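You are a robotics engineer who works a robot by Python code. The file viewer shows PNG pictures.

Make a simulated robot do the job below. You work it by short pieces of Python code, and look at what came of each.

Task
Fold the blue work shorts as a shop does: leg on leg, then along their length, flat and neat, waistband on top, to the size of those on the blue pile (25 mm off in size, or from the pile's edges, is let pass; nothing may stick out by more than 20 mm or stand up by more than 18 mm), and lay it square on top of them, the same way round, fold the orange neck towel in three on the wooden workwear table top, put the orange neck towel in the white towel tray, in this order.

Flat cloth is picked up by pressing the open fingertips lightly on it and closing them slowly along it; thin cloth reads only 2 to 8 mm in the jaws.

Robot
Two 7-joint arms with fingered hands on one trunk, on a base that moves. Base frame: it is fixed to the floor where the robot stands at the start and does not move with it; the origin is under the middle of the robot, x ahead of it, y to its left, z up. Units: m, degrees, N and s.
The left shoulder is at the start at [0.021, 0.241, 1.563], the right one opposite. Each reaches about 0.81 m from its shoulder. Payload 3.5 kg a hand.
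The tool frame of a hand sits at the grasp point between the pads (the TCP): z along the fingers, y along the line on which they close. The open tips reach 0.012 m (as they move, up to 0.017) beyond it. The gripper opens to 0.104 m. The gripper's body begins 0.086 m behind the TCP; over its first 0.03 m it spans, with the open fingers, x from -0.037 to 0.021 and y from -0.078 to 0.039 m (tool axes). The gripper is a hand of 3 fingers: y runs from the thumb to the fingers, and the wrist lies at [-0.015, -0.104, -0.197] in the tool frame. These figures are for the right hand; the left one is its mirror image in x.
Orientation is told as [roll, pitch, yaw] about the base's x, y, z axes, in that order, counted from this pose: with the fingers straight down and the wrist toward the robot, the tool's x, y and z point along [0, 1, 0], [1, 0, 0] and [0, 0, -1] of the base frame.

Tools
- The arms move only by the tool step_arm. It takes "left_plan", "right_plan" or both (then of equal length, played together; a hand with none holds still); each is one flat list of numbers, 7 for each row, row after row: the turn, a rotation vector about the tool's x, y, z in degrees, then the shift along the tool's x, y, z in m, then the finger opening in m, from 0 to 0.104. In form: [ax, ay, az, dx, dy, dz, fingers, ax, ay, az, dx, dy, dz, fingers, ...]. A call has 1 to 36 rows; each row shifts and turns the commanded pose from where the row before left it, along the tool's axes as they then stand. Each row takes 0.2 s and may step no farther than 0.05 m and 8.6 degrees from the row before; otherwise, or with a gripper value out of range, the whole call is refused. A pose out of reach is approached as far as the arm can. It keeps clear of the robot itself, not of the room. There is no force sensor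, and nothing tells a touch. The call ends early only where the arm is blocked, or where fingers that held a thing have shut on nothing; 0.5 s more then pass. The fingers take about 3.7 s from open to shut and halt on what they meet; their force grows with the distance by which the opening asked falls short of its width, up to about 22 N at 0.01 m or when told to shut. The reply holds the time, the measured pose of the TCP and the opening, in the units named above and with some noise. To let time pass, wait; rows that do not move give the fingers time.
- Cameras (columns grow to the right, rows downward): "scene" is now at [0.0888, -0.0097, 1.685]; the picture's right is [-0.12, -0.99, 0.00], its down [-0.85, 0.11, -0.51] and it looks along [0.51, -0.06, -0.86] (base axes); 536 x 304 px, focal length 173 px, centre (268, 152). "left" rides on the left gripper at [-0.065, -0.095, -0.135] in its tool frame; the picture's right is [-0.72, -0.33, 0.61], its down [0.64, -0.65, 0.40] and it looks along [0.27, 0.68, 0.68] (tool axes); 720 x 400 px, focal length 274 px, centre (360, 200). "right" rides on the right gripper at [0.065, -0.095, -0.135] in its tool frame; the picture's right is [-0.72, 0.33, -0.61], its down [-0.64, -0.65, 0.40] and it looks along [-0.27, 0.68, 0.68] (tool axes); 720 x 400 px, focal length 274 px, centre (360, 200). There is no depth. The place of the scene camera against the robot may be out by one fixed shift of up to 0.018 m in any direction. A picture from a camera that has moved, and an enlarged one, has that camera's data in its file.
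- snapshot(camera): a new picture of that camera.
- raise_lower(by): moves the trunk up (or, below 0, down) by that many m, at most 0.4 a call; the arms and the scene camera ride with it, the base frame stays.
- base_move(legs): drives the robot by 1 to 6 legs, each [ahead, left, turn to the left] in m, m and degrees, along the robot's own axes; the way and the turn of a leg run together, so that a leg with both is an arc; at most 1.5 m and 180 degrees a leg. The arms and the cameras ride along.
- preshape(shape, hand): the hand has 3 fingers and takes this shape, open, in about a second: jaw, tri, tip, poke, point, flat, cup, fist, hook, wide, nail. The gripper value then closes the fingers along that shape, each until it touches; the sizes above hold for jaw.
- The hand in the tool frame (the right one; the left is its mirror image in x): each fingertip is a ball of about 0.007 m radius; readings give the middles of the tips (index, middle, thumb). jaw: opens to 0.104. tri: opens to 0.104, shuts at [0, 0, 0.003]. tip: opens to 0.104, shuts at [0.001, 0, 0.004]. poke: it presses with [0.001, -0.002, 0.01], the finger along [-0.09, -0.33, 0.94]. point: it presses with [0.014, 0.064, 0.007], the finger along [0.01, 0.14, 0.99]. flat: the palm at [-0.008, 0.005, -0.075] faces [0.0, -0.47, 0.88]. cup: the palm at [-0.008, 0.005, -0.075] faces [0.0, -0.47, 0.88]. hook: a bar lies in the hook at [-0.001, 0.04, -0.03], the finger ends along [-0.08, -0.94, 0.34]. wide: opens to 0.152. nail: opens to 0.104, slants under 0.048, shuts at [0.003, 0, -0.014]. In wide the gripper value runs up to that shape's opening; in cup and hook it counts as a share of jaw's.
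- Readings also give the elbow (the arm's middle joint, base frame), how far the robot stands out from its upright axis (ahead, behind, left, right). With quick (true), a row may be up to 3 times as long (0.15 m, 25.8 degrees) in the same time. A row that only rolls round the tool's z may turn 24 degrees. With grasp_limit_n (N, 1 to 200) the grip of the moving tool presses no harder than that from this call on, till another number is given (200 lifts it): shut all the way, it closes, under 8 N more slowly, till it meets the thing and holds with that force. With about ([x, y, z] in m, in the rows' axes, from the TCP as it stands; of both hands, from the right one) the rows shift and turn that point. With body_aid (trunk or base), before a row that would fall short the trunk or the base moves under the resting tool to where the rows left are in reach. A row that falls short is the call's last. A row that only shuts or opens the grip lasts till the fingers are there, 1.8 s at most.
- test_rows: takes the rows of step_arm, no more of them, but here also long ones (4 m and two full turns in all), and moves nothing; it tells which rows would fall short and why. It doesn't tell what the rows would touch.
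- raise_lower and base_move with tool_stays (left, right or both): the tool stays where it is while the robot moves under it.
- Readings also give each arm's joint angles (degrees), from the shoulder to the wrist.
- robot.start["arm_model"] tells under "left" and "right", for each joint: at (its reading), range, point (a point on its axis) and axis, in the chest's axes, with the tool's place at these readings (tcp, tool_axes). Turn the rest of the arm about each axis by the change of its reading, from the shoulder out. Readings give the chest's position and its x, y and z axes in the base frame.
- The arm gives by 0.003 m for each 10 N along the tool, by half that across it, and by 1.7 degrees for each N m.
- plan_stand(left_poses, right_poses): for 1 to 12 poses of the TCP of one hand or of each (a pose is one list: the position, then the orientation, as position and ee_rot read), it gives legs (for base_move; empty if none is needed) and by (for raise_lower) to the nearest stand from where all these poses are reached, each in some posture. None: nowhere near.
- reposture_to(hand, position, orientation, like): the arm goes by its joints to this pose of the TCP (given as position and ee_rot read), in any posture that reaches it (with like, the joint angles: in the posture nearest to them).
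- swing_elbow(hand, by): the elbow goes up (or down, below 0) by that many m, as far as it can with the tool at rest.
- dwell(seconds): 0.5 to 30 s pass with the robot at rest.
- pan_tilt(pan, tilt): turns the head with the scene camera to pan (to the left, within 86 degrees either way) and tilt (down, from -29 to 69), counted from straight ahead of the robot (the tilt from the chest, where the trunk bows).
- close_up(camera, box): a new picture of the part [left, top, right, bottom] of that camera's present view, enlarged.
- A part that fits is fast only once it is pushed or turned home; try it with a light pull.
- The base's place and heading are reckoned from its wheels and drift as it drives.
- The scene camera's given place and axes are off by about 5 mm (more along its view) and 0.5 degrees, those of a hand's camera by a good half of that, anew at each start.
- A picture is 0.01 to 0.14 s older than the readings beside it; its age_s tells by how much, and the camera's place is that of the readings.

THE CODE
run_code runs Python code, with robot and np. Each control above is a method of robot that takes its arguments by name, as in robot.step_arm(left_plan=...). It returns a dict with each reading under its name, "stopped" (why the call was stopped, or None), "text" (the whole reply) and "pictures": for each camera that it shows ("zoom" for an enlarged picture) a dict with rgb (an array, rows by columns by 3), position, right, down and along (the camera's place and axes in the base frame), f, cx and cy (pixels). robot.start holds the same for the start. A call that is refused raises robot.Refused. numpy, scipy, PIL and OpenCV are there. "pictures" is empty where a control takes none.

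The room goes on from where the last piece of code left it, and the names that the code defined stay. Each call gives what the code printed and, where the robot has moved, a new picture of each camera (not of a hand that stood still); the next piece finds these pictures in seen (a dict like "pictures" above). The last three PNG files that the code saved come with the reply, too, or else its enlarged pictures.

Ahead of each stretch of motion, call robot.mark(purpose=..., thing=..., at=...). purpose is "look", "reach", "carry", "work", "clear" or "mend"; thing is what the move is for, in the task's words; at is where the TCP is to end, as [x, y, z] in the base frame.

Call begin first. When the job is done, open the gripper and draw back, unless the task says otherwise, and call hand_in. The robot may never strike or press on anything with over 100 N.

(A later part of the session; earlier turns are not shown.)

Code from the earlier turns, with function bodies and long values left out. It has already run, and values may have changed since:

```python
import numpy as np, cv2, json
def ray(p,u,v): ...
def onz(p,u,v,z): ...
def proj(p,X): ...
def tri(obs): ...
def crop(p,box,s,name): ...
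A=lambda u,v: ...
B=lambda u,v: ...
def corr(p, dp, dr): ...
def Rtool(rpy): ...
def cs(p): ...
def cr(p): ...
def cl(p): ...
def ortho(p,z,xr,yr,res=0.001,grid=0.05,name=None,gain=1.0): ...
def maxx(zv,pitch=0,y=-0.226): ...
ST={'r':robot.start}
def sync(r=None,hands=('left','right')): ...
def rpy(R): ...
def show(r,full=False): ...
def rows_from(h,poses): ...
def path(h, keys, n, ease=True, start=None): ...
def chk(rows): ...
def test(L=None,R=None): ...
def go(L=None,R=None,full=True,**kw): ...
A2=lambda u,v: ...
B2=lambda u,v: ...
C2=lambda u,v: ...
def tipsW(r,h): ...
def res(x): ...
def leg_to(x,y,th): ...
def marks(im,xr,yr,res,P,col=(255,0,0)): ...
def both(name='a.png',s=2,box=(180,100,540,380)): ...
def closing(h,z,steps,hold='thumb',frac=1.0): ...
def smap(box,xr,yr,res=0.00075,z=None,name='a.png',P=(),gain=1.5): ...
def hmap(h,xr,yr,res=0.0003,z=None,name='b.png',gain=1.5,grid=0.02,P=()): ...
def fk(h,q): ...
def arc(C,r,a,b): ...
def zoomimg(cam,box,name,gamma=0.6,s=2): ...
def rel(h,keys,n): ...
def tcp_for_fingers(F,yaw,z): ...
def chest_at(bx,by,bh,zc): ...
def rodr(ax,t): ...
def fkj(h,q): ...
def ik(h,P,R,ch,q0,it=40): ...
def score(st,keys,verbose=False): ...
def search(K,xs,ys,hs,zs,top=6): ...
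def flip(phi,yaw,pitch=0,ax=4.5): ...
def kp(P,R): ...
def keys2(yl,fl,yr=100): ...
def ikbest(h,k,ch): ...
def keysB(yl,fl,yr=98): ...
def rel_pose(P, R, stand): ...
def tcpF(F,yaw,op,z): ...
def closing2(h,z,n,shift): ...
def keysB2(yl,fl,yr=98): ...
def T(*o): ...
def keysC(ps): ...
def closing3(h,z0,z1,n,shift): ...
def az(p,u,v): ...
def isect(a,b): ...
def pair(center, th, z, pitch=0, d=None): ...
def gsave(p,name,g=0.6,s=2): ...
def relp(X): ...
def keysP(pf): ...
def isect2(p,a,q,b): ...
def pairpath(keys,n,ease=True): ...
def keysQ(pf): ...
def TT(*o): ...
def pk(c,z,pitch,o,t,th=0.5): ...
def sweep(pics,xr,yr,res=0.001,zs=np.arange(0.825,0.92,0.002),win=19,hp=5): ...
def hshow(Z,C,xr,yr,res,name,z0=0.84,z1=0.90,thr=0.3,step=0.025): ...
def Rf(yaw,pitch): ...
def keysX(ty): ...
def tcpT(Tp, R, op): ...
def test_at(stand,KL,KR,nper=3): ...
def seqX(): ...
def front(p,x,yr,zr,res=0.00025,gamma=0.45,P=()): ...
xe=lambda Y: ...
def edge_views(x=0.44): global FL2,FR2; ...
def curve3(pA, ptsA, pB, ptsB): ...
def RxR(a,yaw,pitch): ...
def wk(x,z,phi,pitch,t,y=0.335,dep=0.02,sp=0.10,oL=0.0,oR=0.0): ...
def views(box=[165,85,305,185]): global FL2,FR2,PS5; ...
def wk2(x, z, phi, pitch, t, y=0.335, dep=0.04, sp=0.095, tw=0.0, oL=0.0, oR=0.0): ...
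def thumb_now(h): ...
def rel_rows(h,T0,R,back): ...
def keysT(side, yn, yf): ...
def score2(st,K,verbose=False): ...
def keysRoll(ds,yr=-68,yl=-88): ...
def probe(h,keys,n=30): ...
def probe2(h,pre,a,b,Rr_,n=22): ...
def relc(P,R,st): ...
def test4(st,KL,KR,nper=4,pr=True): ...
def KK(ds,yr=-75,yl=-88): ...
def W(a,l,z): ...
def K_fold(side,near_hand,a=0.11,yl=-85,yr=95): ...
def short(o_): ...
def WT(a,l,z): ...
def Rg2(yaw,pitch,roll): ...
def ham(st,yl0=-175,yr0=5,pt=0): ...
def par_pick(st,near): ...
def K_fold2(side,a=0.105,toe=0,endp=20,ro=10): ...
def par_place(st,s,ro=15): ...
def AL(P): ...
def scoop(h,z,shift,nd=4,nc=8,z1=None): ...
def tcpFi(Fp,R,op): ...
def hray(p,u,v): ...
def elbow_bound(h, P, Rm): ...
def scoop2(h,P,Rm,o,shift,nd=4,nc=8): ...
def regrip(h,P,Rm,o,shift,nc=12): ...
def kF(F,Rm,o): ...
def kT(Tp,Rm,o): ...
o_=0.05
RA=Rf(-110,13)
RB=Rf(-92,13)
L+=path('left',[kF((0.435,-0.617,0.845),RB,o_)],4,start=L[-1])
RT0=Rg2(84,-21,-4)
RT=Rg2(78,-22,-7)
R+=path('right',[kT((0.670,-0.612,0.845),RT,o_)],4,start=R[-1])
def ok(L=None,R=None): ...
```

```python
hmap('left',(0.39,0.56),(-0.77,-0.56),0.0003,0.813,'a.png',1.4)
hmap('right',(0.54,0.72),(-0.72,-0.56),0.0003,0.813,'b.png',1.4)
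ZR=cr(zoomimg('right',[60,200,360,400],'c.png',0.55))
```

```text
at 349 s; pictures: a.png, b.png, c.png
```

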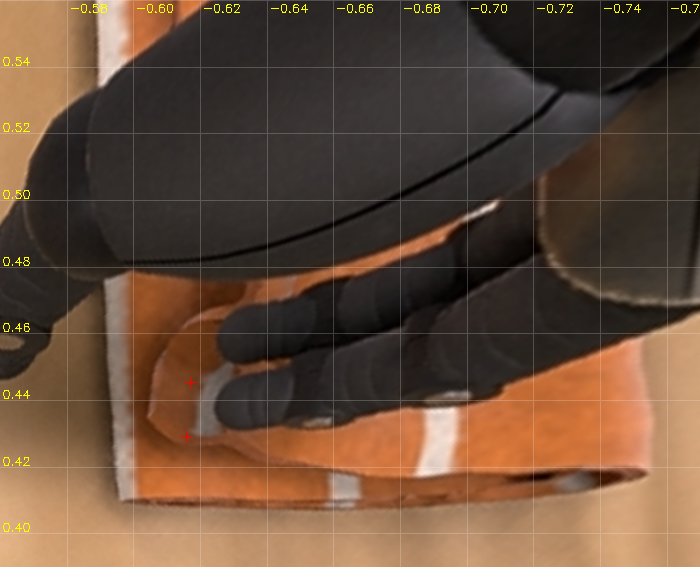

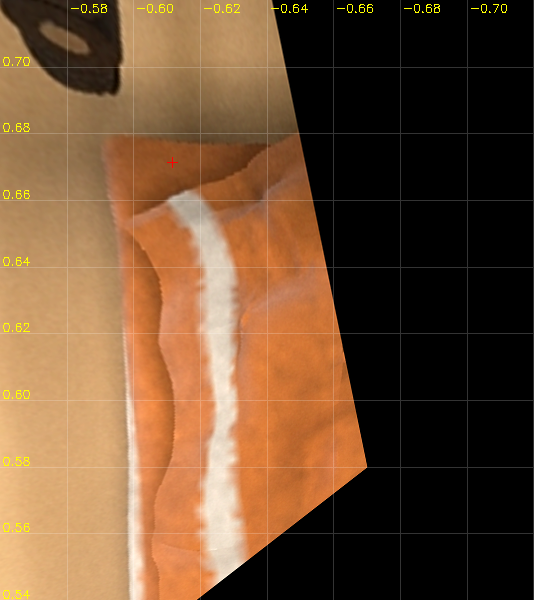

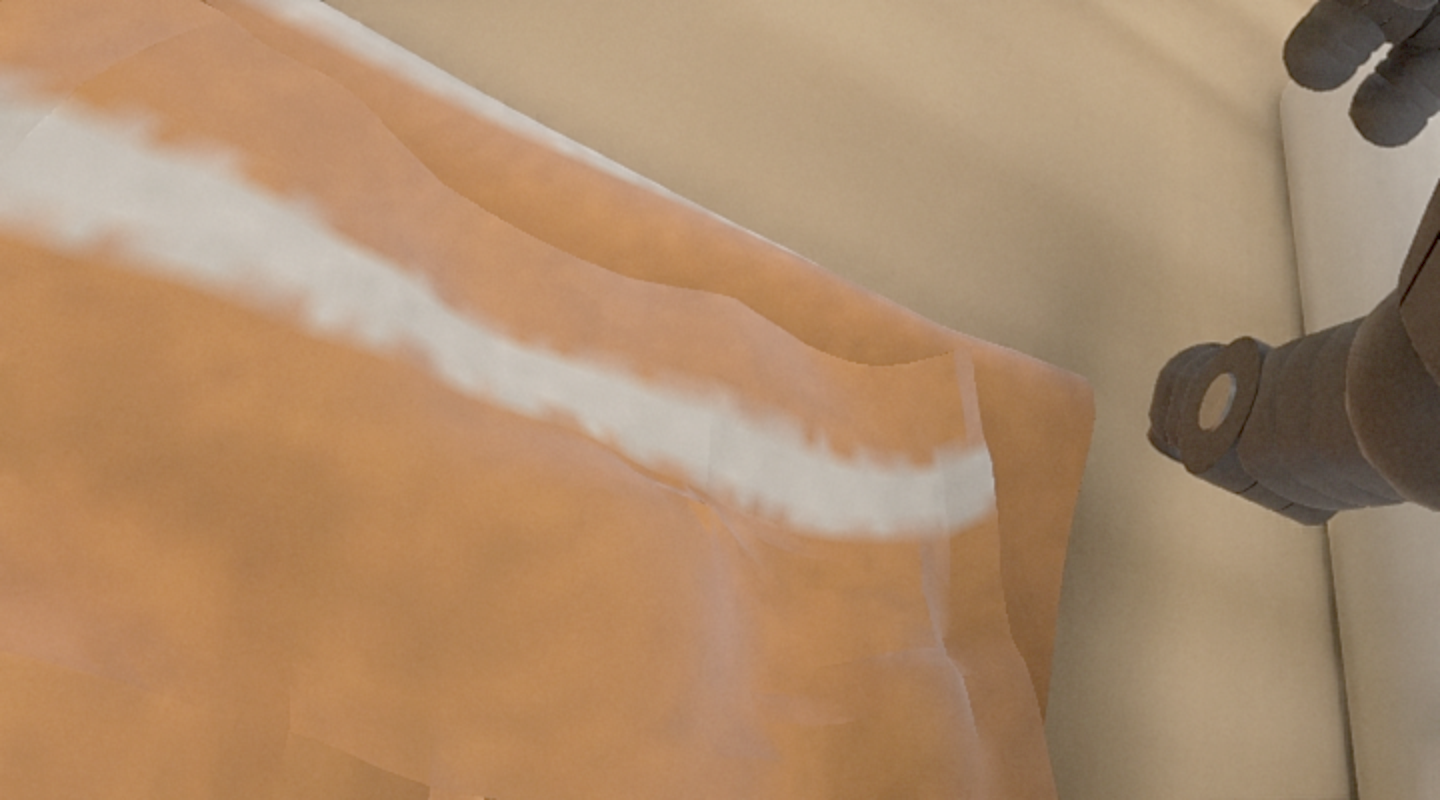

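```python
ZL=cl(zoomimg('left',[300,170,450,290],'a.png',0.5)); ZS=cs(zoomimg('scene',[232,158,292,196],'b.png',0.65)); ZR=cr(zoomimg('right',[0,120,200,300],'c.png',0.55))
```

```text
at 349 s; pictures: a.png, b.png, c.png
```

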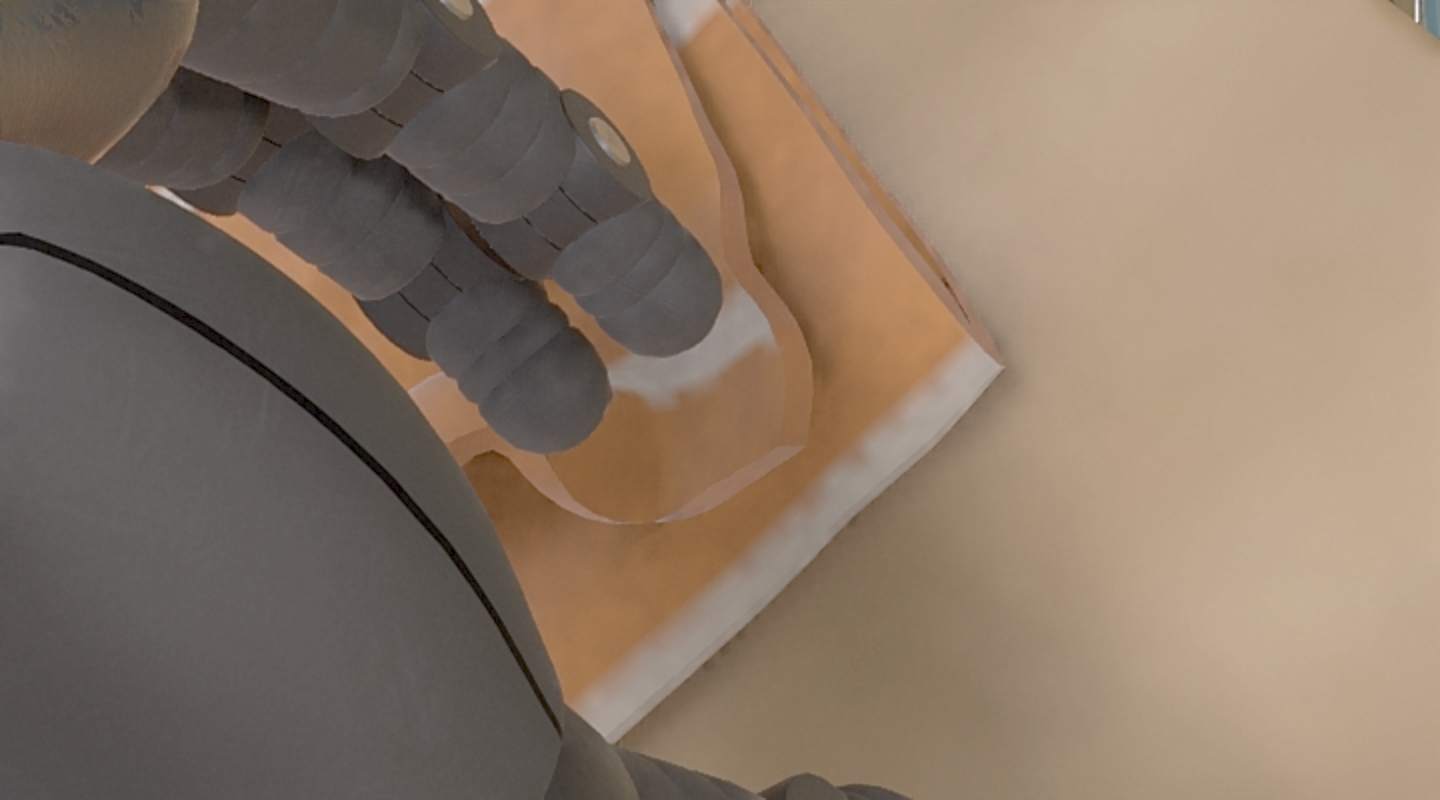

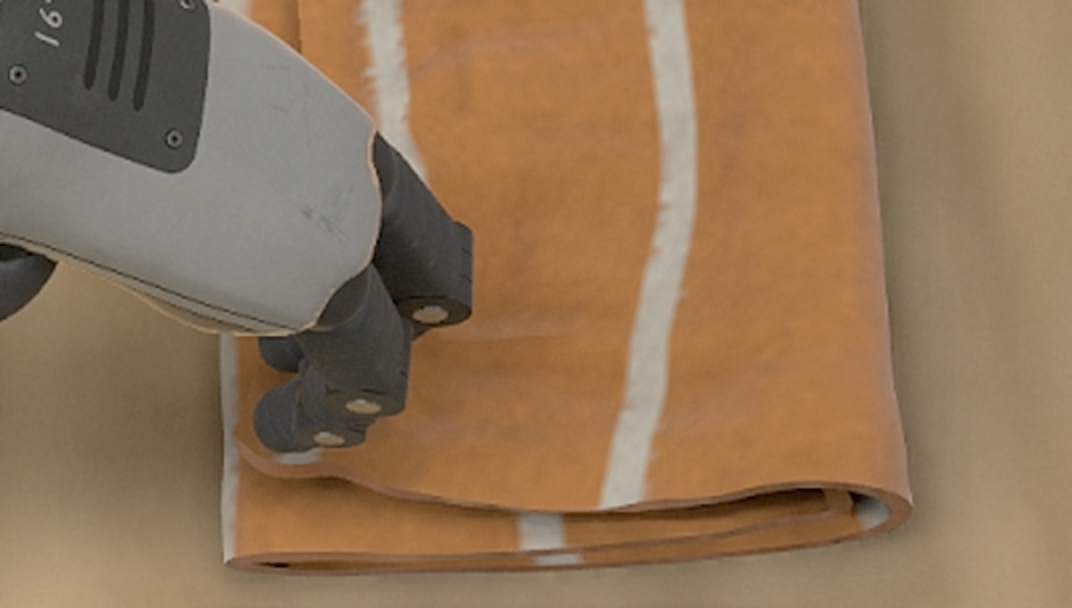

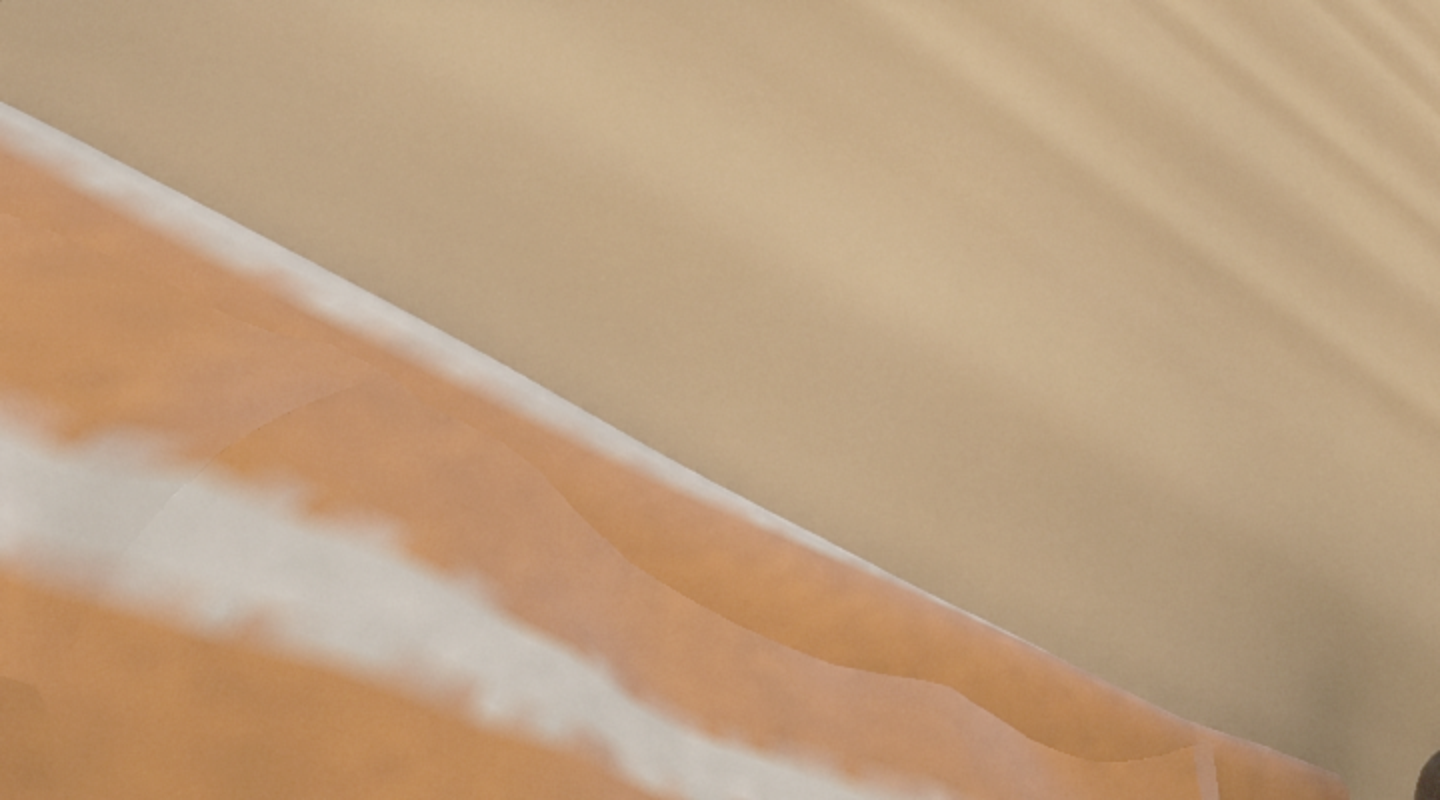

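```python
RA=Rf(-93,13); RB=Rf(-90,13); RT0=Rg2(82,-21,-5); RT=Rg2(77,-22,-8)
L=path('left',[kF((0.445,-0.619,0.838),RA,o_),kF((0.4465,-0.620,0.8168),RA,o_)],7)
R=path('right',[kT((0.647,-0.618,0.838),RT0,o_),kT((0.640,-0.620,0.8143),RT0,o_)],7)
L+=path('left',[kF((0.4265,-0.617,0.8168),RB,o_)],7,start=L[-1]); R+=path('right',[kT((0.665,-0.613,0.8143),RT,o_)],7,start=R[-1])
L+=path('left',[kF((0.427,-0.615,0.848),RB,o_)],4,start=L[-1]); R+=path('right',[kT((0.665,-0.613,0.848),RT,o_)],4,start=R[-1])
if ok(L,R):
    robot.mark(purpose='work',thing='orange neck towel',at=[round(float(v),3) for v in L[-1][0]])
    r=go(L,R)
    pz=cs(smap([228,112,296,196],(0.39,0.72),(-0.77,-0.56),0.0004,0.813,'a.png',gain=1.25))
    ZL=cl(zoomimg('left',[190,100,470,400],'b.png',0.55))
```

```text
every row is in reach
left fingertips at the last pose, as now bent (base frame): [[0.421, -0.615, 0.847], [0.438, -0.615, 0.847], [0.427, -0.551, 0.863]]
right fingertips at the last pose, as now bent (base frame): [[0.67, -0.552, 0.87], [0.687, -0.556, 0.872], [0.666, -0.613, 0.848]]
t 353.4 stopped None
  left [0.4262, -0.5845, 0.8585] [0.1, 12.7, -90.0] open 0.0494 elbow [0.331, -0.27, 1.095] q [55.6, 33.1, -81.9, 112.3, -117.4, 66.1, 159.7]
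     tips [[-0.0059, 0.0318, 0.0045], [0.0104, 0.0323, 0.0039], [-0.0004, -0.0327, 0.0037]] cmd [ 0.427  -0.5847  0.8591]
  right [0.6701, -0.5836, 0.8624] [-8.6, -21.8, 80.3] open 0.0505 elbow [0.448, -0.932, 1.119] q [66.5, 14.7, -91.3, 56.9, 130.5, -20.5, -78.5]
     tips [[0.006, 0.0317, 0.0041], [-0.0116, 0.0318, 0.0035], [0.0004, -0.0329, 0.0026]] cmd [ 0.6696 -0.5838  0.863 ]
  base [0.1086, -0.6738, 5.5] out [0.6, 0.24, 0.44, 0.36] chest [0.1387, -0.6712, 1.2635] [0.9917, 0.0954, -0.086] travel [-0.358, 0.396]
at 353 s; pictures: scene, right, left, a.png, b.png
```

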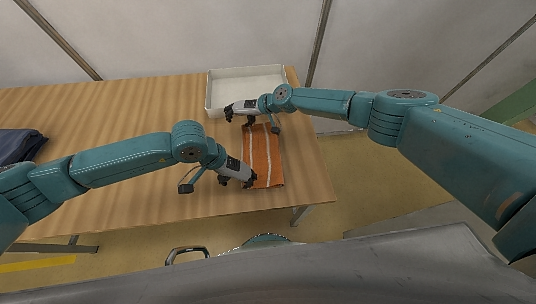

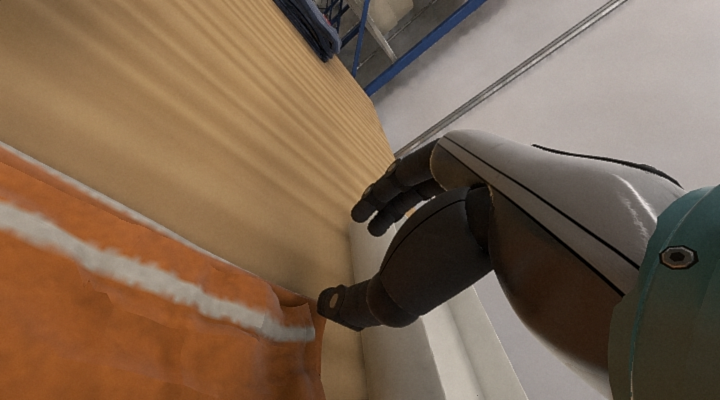

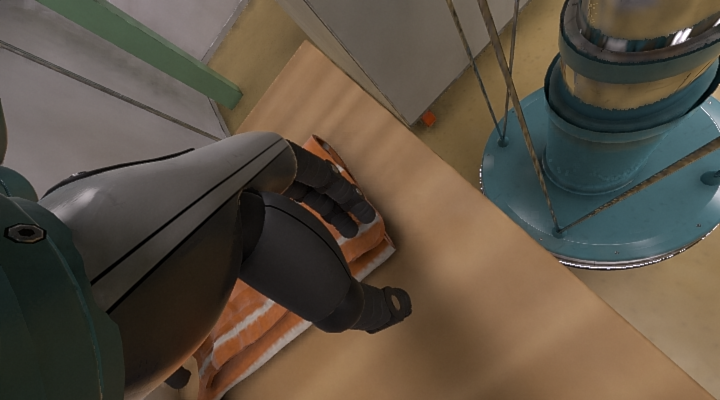

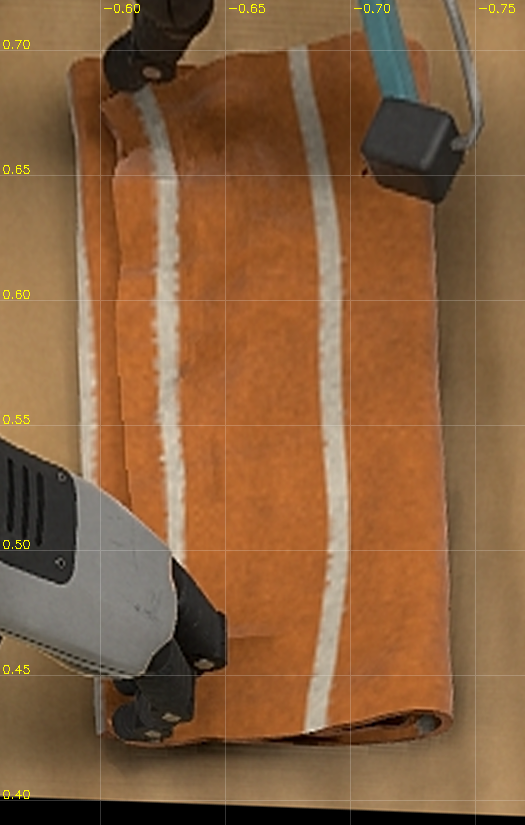

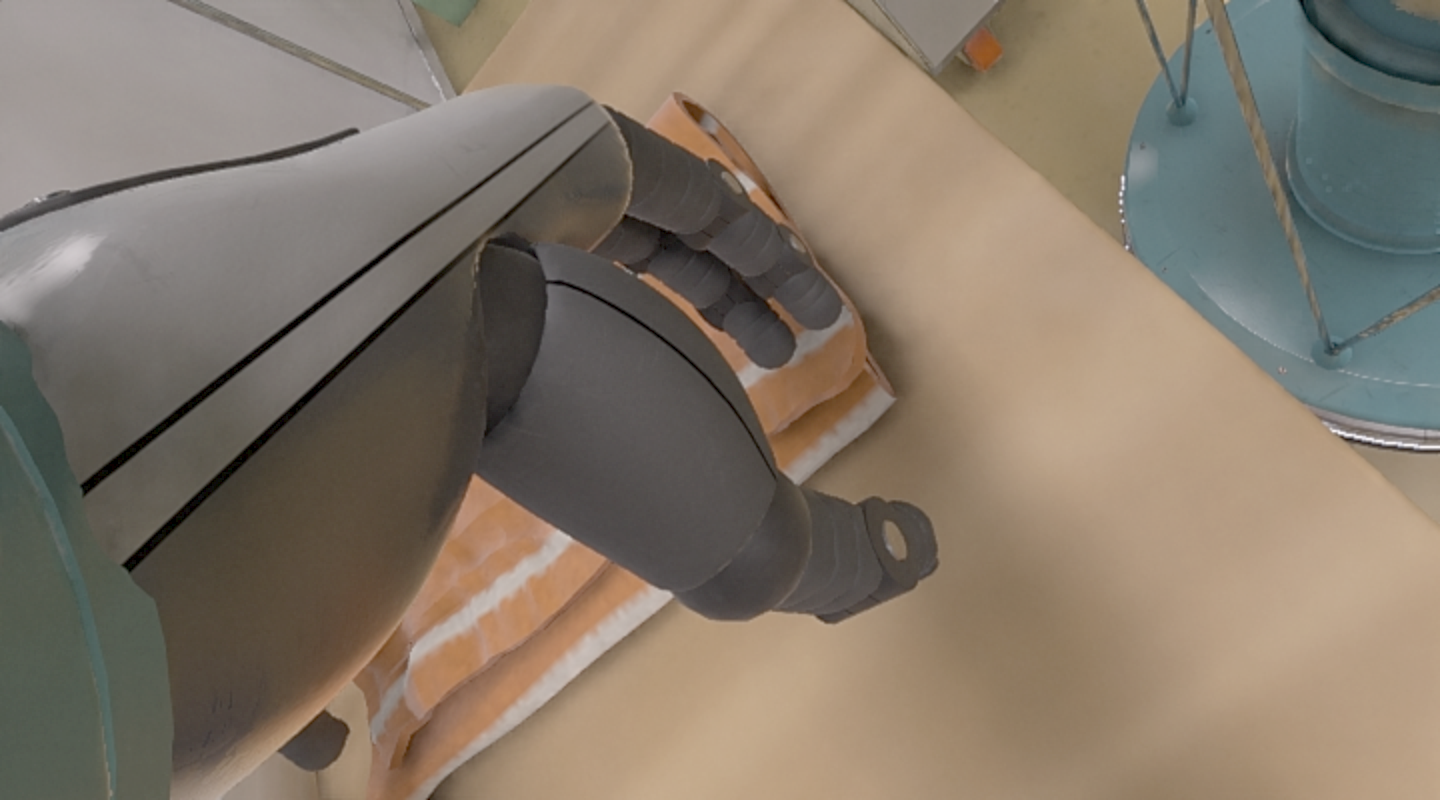

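```python
print(ST['r']['text'])
PC=np.array([0.561,-0.665,0]); th0=2.0
def pairpose(C,th,half,z,pl=0,pr=0,ro=0):
    a=np.array([np.cos(np.radians(th)),np.sin(np.radians(th)),0]); C=np.array([C[0],C[1],z])
    return (C-a*half,Rg2(th,pl,ro)),(C+a*half,Rg2(th,pr,ro))
seq=[pairpose(PC,th0,0.12,0.845),pairpose(PC,th0,0.12,0.813),pairpose(PC,th0,0.095,0.813),pairpose(PC,th0,0.09,0.88),pairpose((0.60,-0.66),-40,0.09,0.93),pairpose((0.66,-0.65),-85,0.09,0.95,ro=8)]
L=path('left',[(s[0][0],s[0][1],0.05,3 if i==0 else 1+(i>3)) for i,s in enumerate(seq)],30,False); R=path('right',[(s[1][0],s[1][1],0.05,3 if i==0 else 1+(i>3)) for i,s in enumerate(seq)],30,False)
test(L,R)
```

```text
clock: 353.4
left_position: [0.4262, -0.5845, 0.8585]
left_ee_rot: [0.1, 12.7, -90.0]
left_opening: 0.0494
left_shape: jaw
left_fingertips: [[-0.0059, 0.0318, 0.0045], [0.0104, 0.0323, 0.0039], [-0.0004, -0.0327, 0.0037]]
left_joint angles: [55.6, 33.1, -81.9, 112.3, -117.4, 66.1, 159.7]
left_elbow: [0.331, -0.27, 1.095]
right_position: [0.6701, -0.5836, 0.8624]
right_ee_rot: [-8.6, -21.8, 80.3]
right_opening: 0.0505
right_shape: jaw
right_fingertips: [[0.006, 0.0317, 0.0041], [-0.0116, 0.0318, 0.0035], [0.0004, -0.0329, 0.0026]]
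right_joint angles: [66.5, 14.7, -91.3, 56.9, 130.5, -20.5, -78.5]
right_elbow: [0.448, -0.932, 1.119]
left joints allow a turn about the tool's z of: [350.0, -10.0]
right joints allow a turn about the tool's z of: [40.0, -30.0]
trunk travel left (down, up): [-0.358, 0.396]
robot x, y, heading: [0.1086, -0.6738, 5.5]
stands out: [0.6, 0.24, 0.44, 0.36]
chest position: [0.1387, -0.6712, 1.2635]
chest axes: [[0.9917, 0.0954, -0.086], [-0.0957, 0.9954, 0.0], [0.0856, 0.0083, 0.9963]]
head pan, tilt: [-7.3, 59.3]
L (30, np.float64(10.3), np.float64(0.0294))
R (30, np.float64(8.83), np.float64(0.0295))
left hand would fall short: row 4, 5, 6, 7, 8, 9, 10, 11, 12, 13, 14, 15, 16, 17, 18, 19, 20, 21, 22, 23 (row 4: joint 5, 7 at its end (1 is at the shoulder); short by 0.003 m and 2.0 degrees; another posture of the arm reaches the last pose; with body_aid the robot looks for a place from which the rows are in reach)
left fingertips at the last pose, as now bent (base frame): [[0.65, -0.592, 0.944], [0.666, -0.59, 0.946], [0.65, -0.527, 0.946]]
right fingertips at the last pose, as now bent (base frame): [[0.677, -0.771, 0.947], [0.66, -0.772, 0.944], [0.665, -0.707, 0.947]]
at 353 s; pictures: scene
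```

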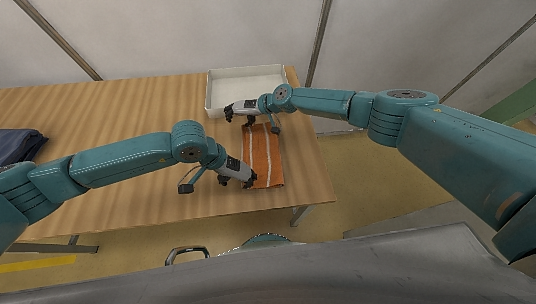

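```python
tailL=[(s[0][0],s[0][1],0.05,1+(i>3)) for i,s in enumerate(seq)]; tailR=[(s[1][0],s[1][1],0.05,1+(i>3)) for i,s in enumerate(seq)]
def tst(L,R):
    t=robot.test_rows(left_plan=rows_from('left',L),right_plan=rows_from('right',R))['text']
    return [x[:5]+x[x.find('('):x.find('(')+100] if '(' in x else x for x in t.split('\n') if 'fingertips' not in x]
for via in [[((0.48,-0.58,0.91),Rf(-70,-45)),((0.48,-0.63,0.90),Rf(-25,-35))],
            [((0.50,-0.58,0.92),Rf(-65,-55)),((0.49,-0.63,0.90),Rf(-20,-40))],
            [((0.52,-0.56,0.90),Rf(-60,-35)),((0.50,-0.62,0.88),Rf(-20,-25))],
            [((0.50,-0.55,0.88),Rf(-55,-25)),((0.48,-0.61,0.87),Rf(-15,-15))],
            [((0.47,-0.60,0.88),Rf(-70,-35)),((0.47,-0.64,0.87),Rf(-25,-25))],
            [((0.47,-0.60,0.88),Rf(-80,-50)),((0.47,-0.64,0.87),Rf(-35,-45))]]:
    L=path('left',[(p_,r_,0.05,4) for p_,r_ in via]+[tailL[0][:3]+(3,)]+tailL[1:],36,False)
    R=path('right',[((0.69,-0.66,0.88),Rf(45,-10),0.05,4),((0.69,-0.66,0.87),Rf(10,-5),0.05,4),tailR[0][:3]+(3,)]+tailR[1:],36,False)
    print(tst(L,R))
```

```text
['every row is in reach']
['every row is in reach']
['every row is in reach']
['left (row 14: joint 5 at its end (1 is at the shoulder); short by 0.009 m and 4.0 degrees; another postur']
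['every row is in reach']
['every row is in reach']
at 353 s; pictures: scene
```

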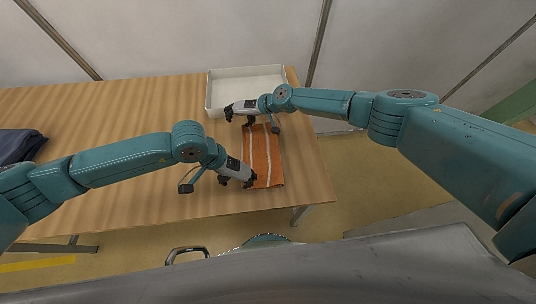

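```python
def campose(h,P,rp):
    Rm=Rtool(rp); s=1 if h=='left' else -1
    pos=np.array(P)+Rm@[-0.065*s,-0.095,-0.135]
    if h=='left': rt,dn,al=[-0.72,-0.33,0.61],[0.64,-0.65,0.40],[0.27,0.68,0.68]
    else: rt,dn,al=[-0.72,0.33,-0.61],[-0.64,-0.65,0.40],[-0.27,0.68,0.68]
    n_=lambda v: Rm@(np.array(v)/np.linalg.norm(v))
    return dict(position=pos,right=n_(rt),down=n_(dn),along=n_(al),f=274,cx=360,cy=200)
cA=campose('left',(0.4262,-0.5845,0.8585),(0.1,12.7,-90)); cB=campose('right',(0.4724,-0.8322,0.8709),(0,6.3,95)); cC=campose('left',(0.4459,-0.6729,0.8287),(0,-2.4,-89.8))
def plane(c,a,b):
    n_=np.cross(ray(c,*a),ray(c,*b)); n_/=np.linalg.norm(n_); return n_,n_@c['position']
def line_at(pls,z):
    A_=np.array([p[0][:2] for p in pls]); b_=np.array([p[1]-p[0][2]*z for p in pls]); return np.linalg.lstsq(A_,b_,rcond=None)[0]
b0=np.array([0.1086,-0.6738])
print('foot',tri([(cA,558,232),(cB,103,220)])[0].round(3))
for nm,pls in (('rod1',[plane(cA,(558,232),(487,0)),plane(cB,(103,220),(0,88)),plane(cC,(693,310),(628,0))]),('rod2',[plane(cA,(558,232),(720,138)),plane(cB,(103,220),(107,0))])):
    print(nm,[(z,(line_at(pls,z)-b0).round(3).tolist()) for z in (0.2,0.4,0.6,0.7,0.8,0.9)])
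p=cs(robot.snapshot(camera='scene')['pictures']['scene'])
for z in (0.7,0.8,0.9,1.0): print('handle',z,(onz(p,205,249,z)[:2]-b0).round(3),(onz(p,172,250,z)[:2]-b0).round(3))
zoomimg('scene',[150,220,320,290],'a.png',0.7); gsave(robot.snapshot(camera='left')['pictures']['left'],'b.png',0.6)
```

```text
foot [ 0.076 -0.697 -0.452]
rod1 [(0.2, [-0.009, -0.126]), (0.4, [0.008, -0.14]), (0.6, [0.024, -0.155]), (0.7, [0.032, -0.163]), (0.8, [0.04, -0.17]), (0.9, [0.049, -0.177])]
rod2 [(0.2, [-0.225, 0.109]), (0.4, [-0.215, 0.127]), (0.6, [-0.204, 0.144]), (0.7, [-0.199, 0.153]), (0.8, [-0.194, 0.162]), (0.9, [-0.189, 0.171])]
handle 0.7 [0.149 0.207] [0.15  0.318]
handle 0.8 [0.146 0.175] [0.147 0.269]
handle 0.9 [0.142 0.143] [0.143 0.22 ]
handle 1.0 [0.139 0.111] [0.14  0.172]
at 353 s; pictures: a.png, b.png
```

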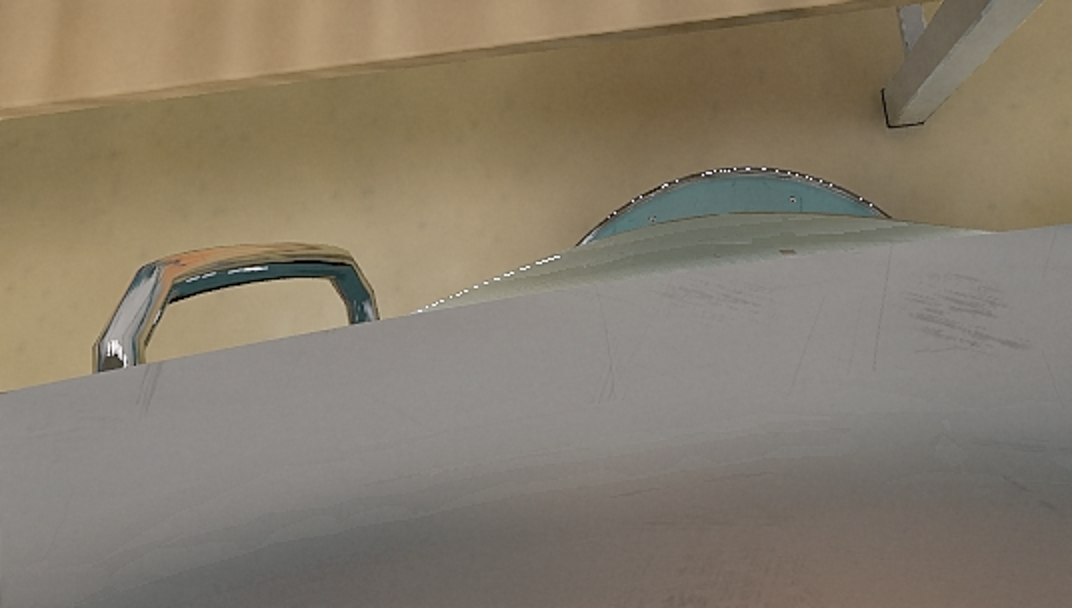

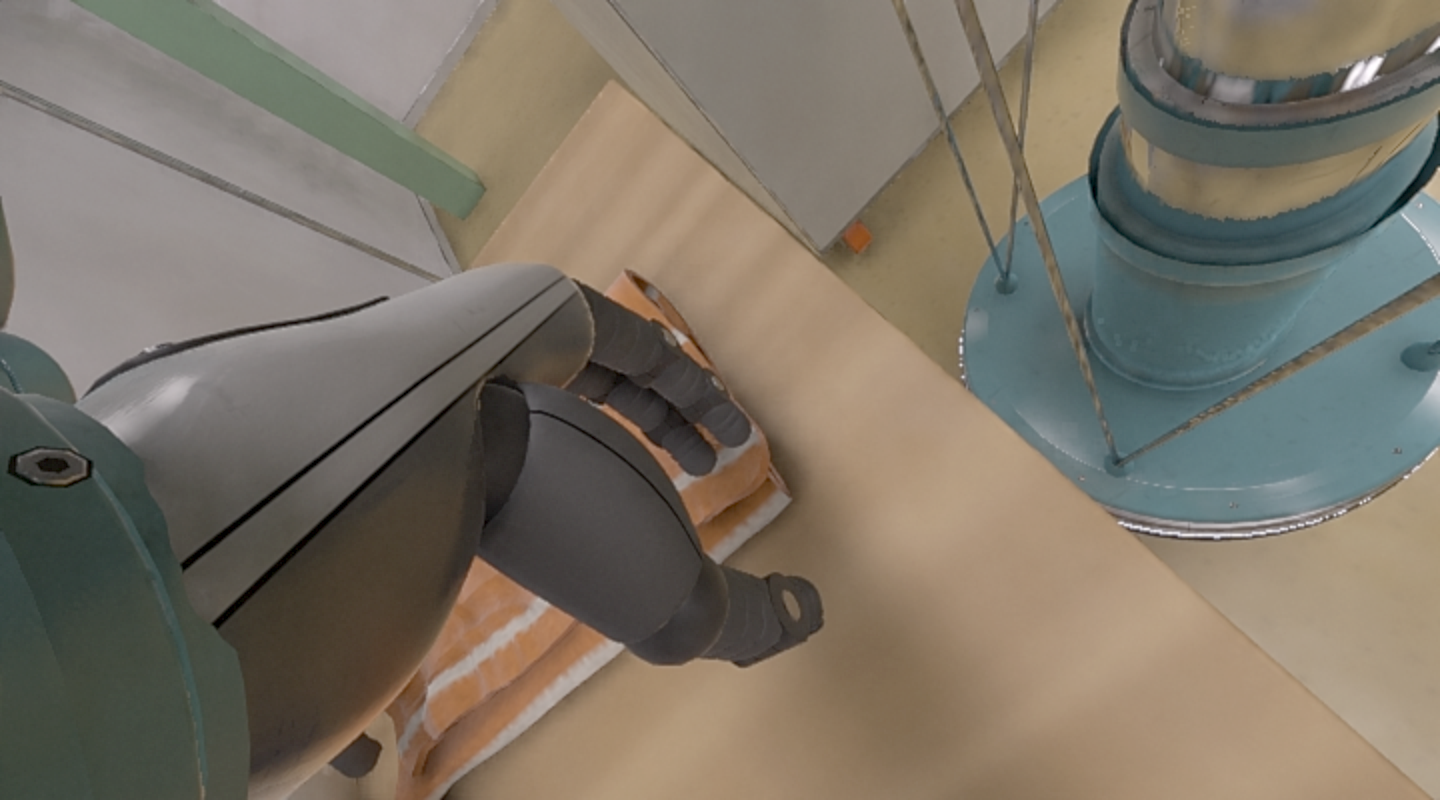

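```python
print('foot FL',tri([(cA,558,232),(cB,220,170)])[0].round(3)-[*b0,0],'FR',tri([(cA,503,143),(cB,103,220)])[0].round(3)-[*b0,0])
for nm,pls in (('FL-front',[plane(cA,(558,232),(482,0)),plane(cB,(220,170),(222,0)),plane(cC,(693,310),(628,0))]),('FR-front',[plane(cA,(503,143),(449,0)),plane(cB,(103,220),(107,0)),plane(cC,(595,203),(540,0))]),('FL-left',[plane(cA,(558,232),(720,140)),plane(cB,(220,170),(277,0))])):
    print(nm,[(z,(line_at(pls,z)-b0).round(3).tolist()) for z in (0.2,0.4,0.6,0.7,0.8,0.9)])
print('table edge',[onz(p,u,v,0.8025).round(3) for u,v in ((150,239),(290,221))], onz(p,336,202,0.8025).round(3))
print('leg foot',onz(p,290.3,239.6,0).round(3),onz(p,296.5,239.6,0).round(3))
```

```text
foot FL [0.1504 0.0928 0.279 ] FR [ 0.0844 -0.1572  0.257 ]
FL-front [(0.2, [0.151, 0.114]), (0.4, [0.148, 0.069]), (0.6, [0.145, 0.024]), (0.7, [0.144, 0.002]), (0.8, [0.142, -0.021]), (0.9, [0.141, -0.044])]
FR-front [(0.2, [0.077, -0.153]), (0.4, [0.093, -0.14]), (0.6, [0.109, -0.127]), (0.7, [0.117, -0.121]), (0.8, [0.125, -0.115]), (0.9, [0.133, -0.108])]
FL-left [(0.2, [0.162, 0.084]), (0.4, [0.141, 0.104]), (0.6, [0.119, 0.124]), (0.7, [0.108, 0.134]), (0.8, [0.098, 0.144]), (0.9, [0.087, 0.154])]
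table edge [array([ 0.286, -0.334,  0.802]), array([ 0.32 , -0.75 ,  0.802])] [ 0.372 -0.904  0.802]
leg foot [ 0.316 -0.837  0.   ] [ 0.314 -0.881  0.   ]
at 353 s; pictures: none, as the robot has not moved
```

```python
print('edge',[onz(p,u,v,0.8025).round(3) for u,v in ((150,224.7),(250,212.5))],'leg',onz(p,291,226.5,0).round(3))
TRC=np.array([0.894,-0.6135,0]); a5=np.radians(5); aR5=np.array([np.cos(a5),np.sin(a5),0])
def place_seq(off,ro,half=0.095):
    C=TRC+aR5*off
    return [pairpose((0.68,-0.62),-40,half,0.95),pairpose((0.76,-0.62),-85,half,0.95,ro=ro/2),pairpose(C,-85,half,0.92,ro=ro),pairpose(C,-85,half,0.822,ro=ro),pairpose(C,-85,half+0.03,0.818,ro=ro)]
def test_place(st,off,ro):
    sq=place_seq(off,ro)
    KLv=[(p_,r_,0.05,2) for p_,r_ in [((0.47,-0.60,0.885),Rf(-70,-40)),((0.47,-0.64,0.875),Rf(-25,-28))]]+[(seq[0][0][0],seq[0][0][1],0.05,2)]
    KRv=[((0.69,-0.66,0.88),Rf(45,-10),0.05,2),((0.69,-0.66,0.87),Rf(10,-5),0.05,2),(seq[0][1][0],seq[0][1][1],0.05,2)]
    L=path('left',KLv+[relc(s[0][0],s[0][1],st)+(0.03,1.2) for s in sq],36,False); R=path('right',KRv+[relc(s[1][0],s[1][1],st)+(0.03,1.2) for s in sq],36,False)
    return tst(L,R)
for st in [(0.18,-0.62,5,1.165),(0.18,-0.62,5,1.12),(0.18,-0.62,5,1.08),(0.18,-0.58,0,1.12)]:
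    for off,ro in ((-0.02,15),(-0.02,25),(0,25),(0,35)):
        print(st,off,ro,test_place(st,off,ro))
```

```text
edge [array([ 0.325, -0.322,  0.802]), array([ 0.35 , -0.627,  0.802])] leg [ 0.401 -0.851  0.   ]
(0.18, -0.62, 5, 1.165) -0.02 15 ['left (row 29: the arm is stretched; short by 0.009 m and 1.0 degrees; the last pose is in reach with the ', 'right(row 29: the arm is stretched; short by 0.003 m and 0.0 degrees; the last pose is in reach with the ']
(0.18, -0.62, 5, 1.165) -0.02 25 ['every row is in reach']
(0.18, -0.62, 5, 1.165) 0 25 ['left (row 31: the arm is stretched; short by 0.012 m and 0.0 degrees; the last pose is in reach with the ', 'right(row 31: the arm is stretched; short by 0.013 m and 0.0 degrees; the last pose is in reach with the ']
(0.18, -0.62, 5, 1.165) 0 35 ['every row is in reach']
(0.18, -0.62, 5, 1.12) -0.02 15 ['every row is in reach']
(0.18, -0.62, 5, 1.12) -0.02 25 ['every row is in reach']
(0.18, -0.62, 5, 1.12) 0 25 ['every row is in reach']
(0.18, -0.62, 5, 1.12) 0 35 ['every row is in reach']
(0.18, -0.62, 5, 1.08) -0.02 15 ['every row is in reach']
(0.18, -0.62, 5, 1.08) -0.02 25 ['every row is in reach']
(0.18, -0.62, 5, 1.08) 0 25 ['every row is in reach']
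(0.18, -0.62, 5, 1.08) 0 35 ['every row is in reach']
(0.18, -0.58, 0, 1.12) -0.02 15 ['every row is in reach']
(0.18, -0.58, 0, 1.12) -0.02 25 ['every row is in reach']
(0.18, -0.58, 0, 1.12) 0 25 ['every row is in reach']
(0.18, -0.58, 0, 1.12) 0 35 ['every row is in reach']
at 353 s; pictures: scene
```

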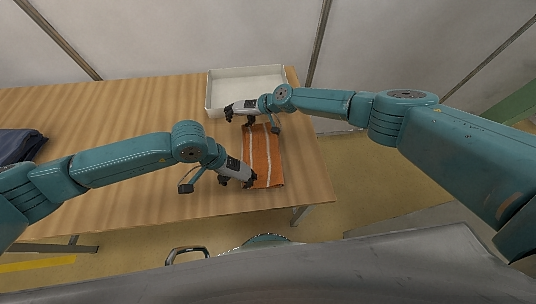

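```python
OPH=0.052
PLh=np.array([0.442,-0.669,0.843]); PRh=np.array([0.679,-0.661,0.843])
RLh=Rf(2,-5); RRh=Rf(2,5)
n=28
L=path('left',[((0.465,-0.595,0.885),Rf(-72,-36),OPH,7.5),((0.47,-0.64,0.878),Rf(-27,-28),OPH,7),(PLh,RLh,OPH,5.5)],n)
R=path('right',[((0.682,-0.62,0.878),Rf(52,-12),OPH,7.5),((0.682,-0.652,0.87),Rf(20,-2),OPH,7),(PRh,RRh,OPH,5.5)],n)
print(chk(rows_from('left',L)),chk(rows_from('right',R)))
L2=path('left',[((0.442,-0.669,0.8145),RLh,OPH),((0.46,-0.668,0.8135),Rf(2,-9),0),((0.463,-0.668,0.87),Rf(2,-9),0)],8,start=L[-1])
R2=path('right',[((0.679,-0.661,0.8145),RRh,OPH),((0.661,-0.662,0.8135),Rf(2,9),0),((0.658,-0.662,0.87),Rf(2,9),0)],8,start=R[-1])
print(tst(L+L2,R+R2))
```

```text
(28, np.float64(6.18), np.float64(0.0073)) (28, np.float64(4.48), np.float64(0.005))
['right(row 14: joint 3, 5 at its end (1 is at the shoulder); short by 0.002 m and 3.0 degrees; another pos']
at 353 s; pictures: scene
```

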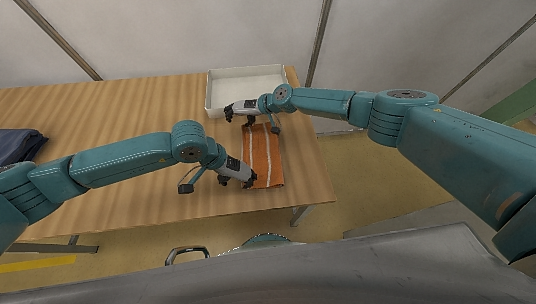

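```python
res_=[]
for via in [[((0.68,-0.65,0.875),Rf(58,-4)),((0.682,-0.665,0.868),Rf(25,4))],
            [((0.675,-0.66,0.875),Rf(55,0)),((0.68,-0.668,0.868),Rf(24,5))],
            [((0.69,-0.66,0.88),Rf(45,-10)),((0.69,-0.66,0.87),Rf(15,-3))],
            [((0.67,-0.68,0.875),Rf(60,2)),((0.68,-0.675,0.865),Rf(26,5))],
            [((0.66,-0.65,0.87),Rf(62,0)),((0.672,-0.662,0.86),Rf(27,5))]]:
    R=path('right',[via[0]+(OPH,7.5),via[1]+(OPH,7),(PRh,RRh,OPH,5.5)],n)
    t_=tst(L+L2,R+R2); print(t_); res_.append((t_,R))
```

```text
['every row is in reach']
['every row is in reach']
['right(row 13: joint 3, 5 at its end (1 is at the shoulder); short by 0.002 m and 3.0 degrees; another pos']
['every row is in reach']
['every row is in reach']
at 353 s; pictures: scene
```

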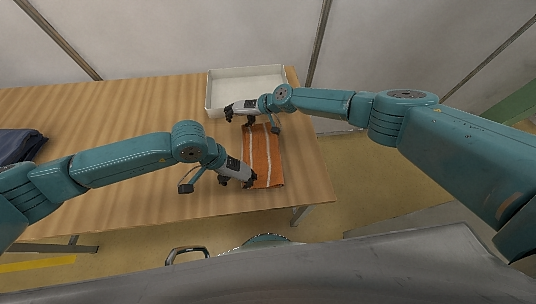

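```python
R=res_[1][1]
robot.mark(purpose='reach',thing='orange neck towel',at=[0.46,-0.668,0.8135])
r=go(L,R)
hmap('left',(0.38,0.54),(-0.77,-0.57),0.0003,0.811,'a.png',1.4)
hmap('right',(0.60,0.76),(-0.77,-0.57),0.0003,0.811,'b.png',1.4)
print(tipsW(r,'left').round(4),tipsW(r,'right').round(4))
```

```text
t 360.4 stopped None
  left [0.4418, -0.6683, 0.842] [0.0, -4.8, 2.0] open 0.0509 elbow [0.273, -0.384, 0.996] q [32.3, 11.6, -82.7, 111.5, -12.5, -95.7, 78.4]
     tips [[-0.006, 0.0326, 0.0041], [0.0116, 0.0324, 0.0042], [-0.0004, -0.0327, 0.0037]] cmd [ 0.442 -0.669  0.843]
  right [0.6792, -0.6604, 0.8424] [0.2, 5.3, 2.0] open 0.0517 elbow [0.475, -0.889, 1.191] q [83.8, 6.4, -117.8, 65.9, 53.6, -51.1, 87.6]
     tips [[0.0066, 0.0332, 0.0036], [-0.0106, 0.0334, 0.0039], [-0.0001, -0.0338, 0.0027]] cmd [ 0.679 -0.661  0.843]
  base [0.1086, -0.6738, 5.5] out [0.64, 0.24, 0.33, 0.32] chest [0.1386, -0.6712, 1.264] [0.9917, 0.0954, -0.0857] travel [-0.358, 0.396]
[[ 0.4748 -0.6732  0.8406]
 [ 0.474  -0.6556  0.8405]
 [ 0.4096 -0.6698  0.8356]] [[ 0.7117 -0.6526  0.8358]
 [ 0.7124 -0.6698  0.8354]
 [ 0.6453 -0.6617  0.8428]]
at 360 s; pictures: scene, right, left, a.png, b.png
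```

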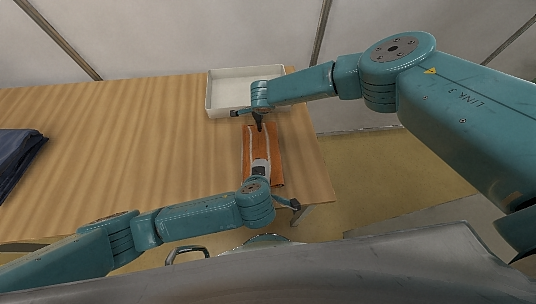

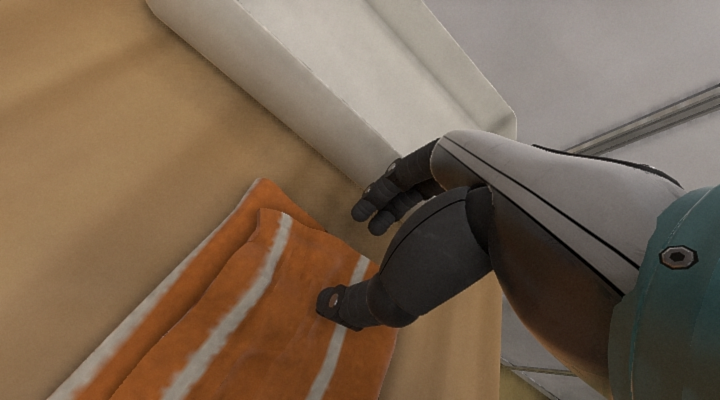

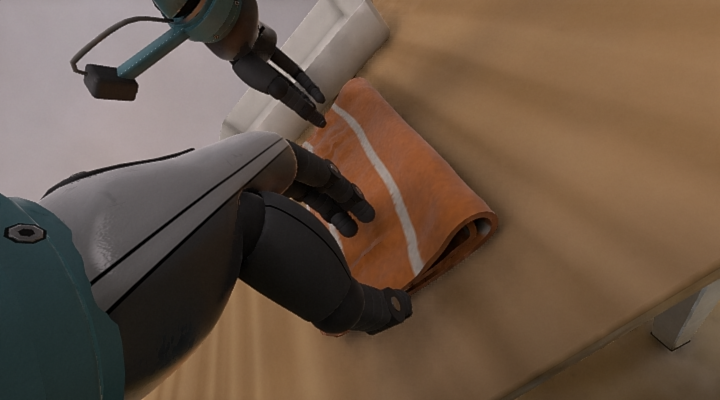

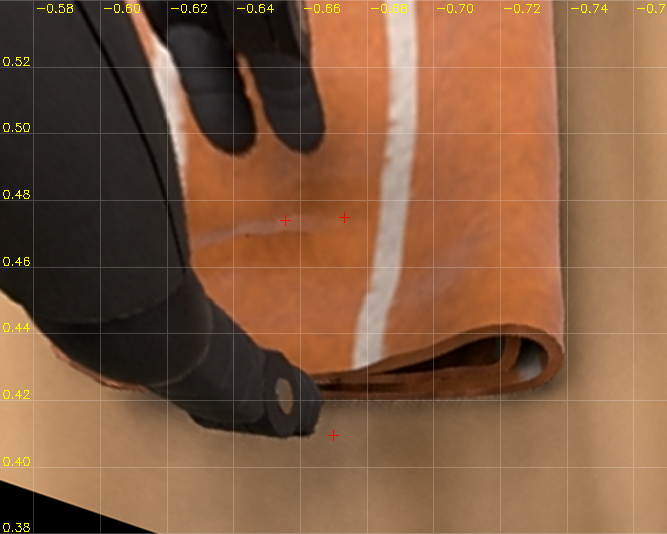

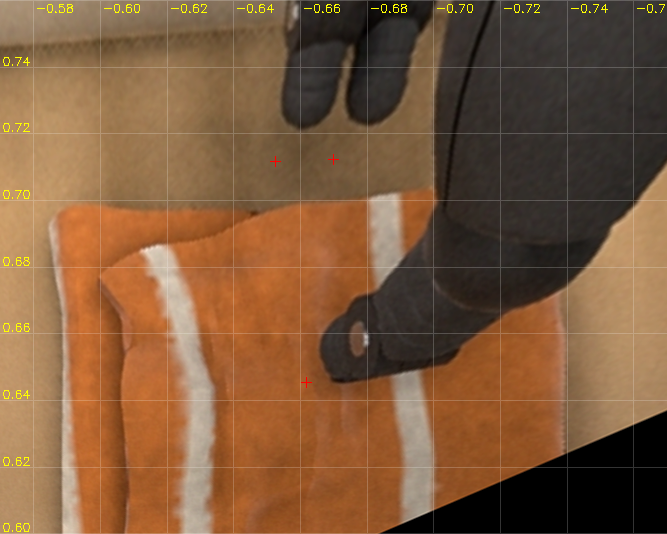

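```python
ZL=cl(zoomimg('left',[390,180,530,300],'a.png',0.55)); ZS=cs(zoomimg('scene',[255,165,305,195],'b.png',0.65))
```

```text
at 360 s; pictures: a.png, b.png
```

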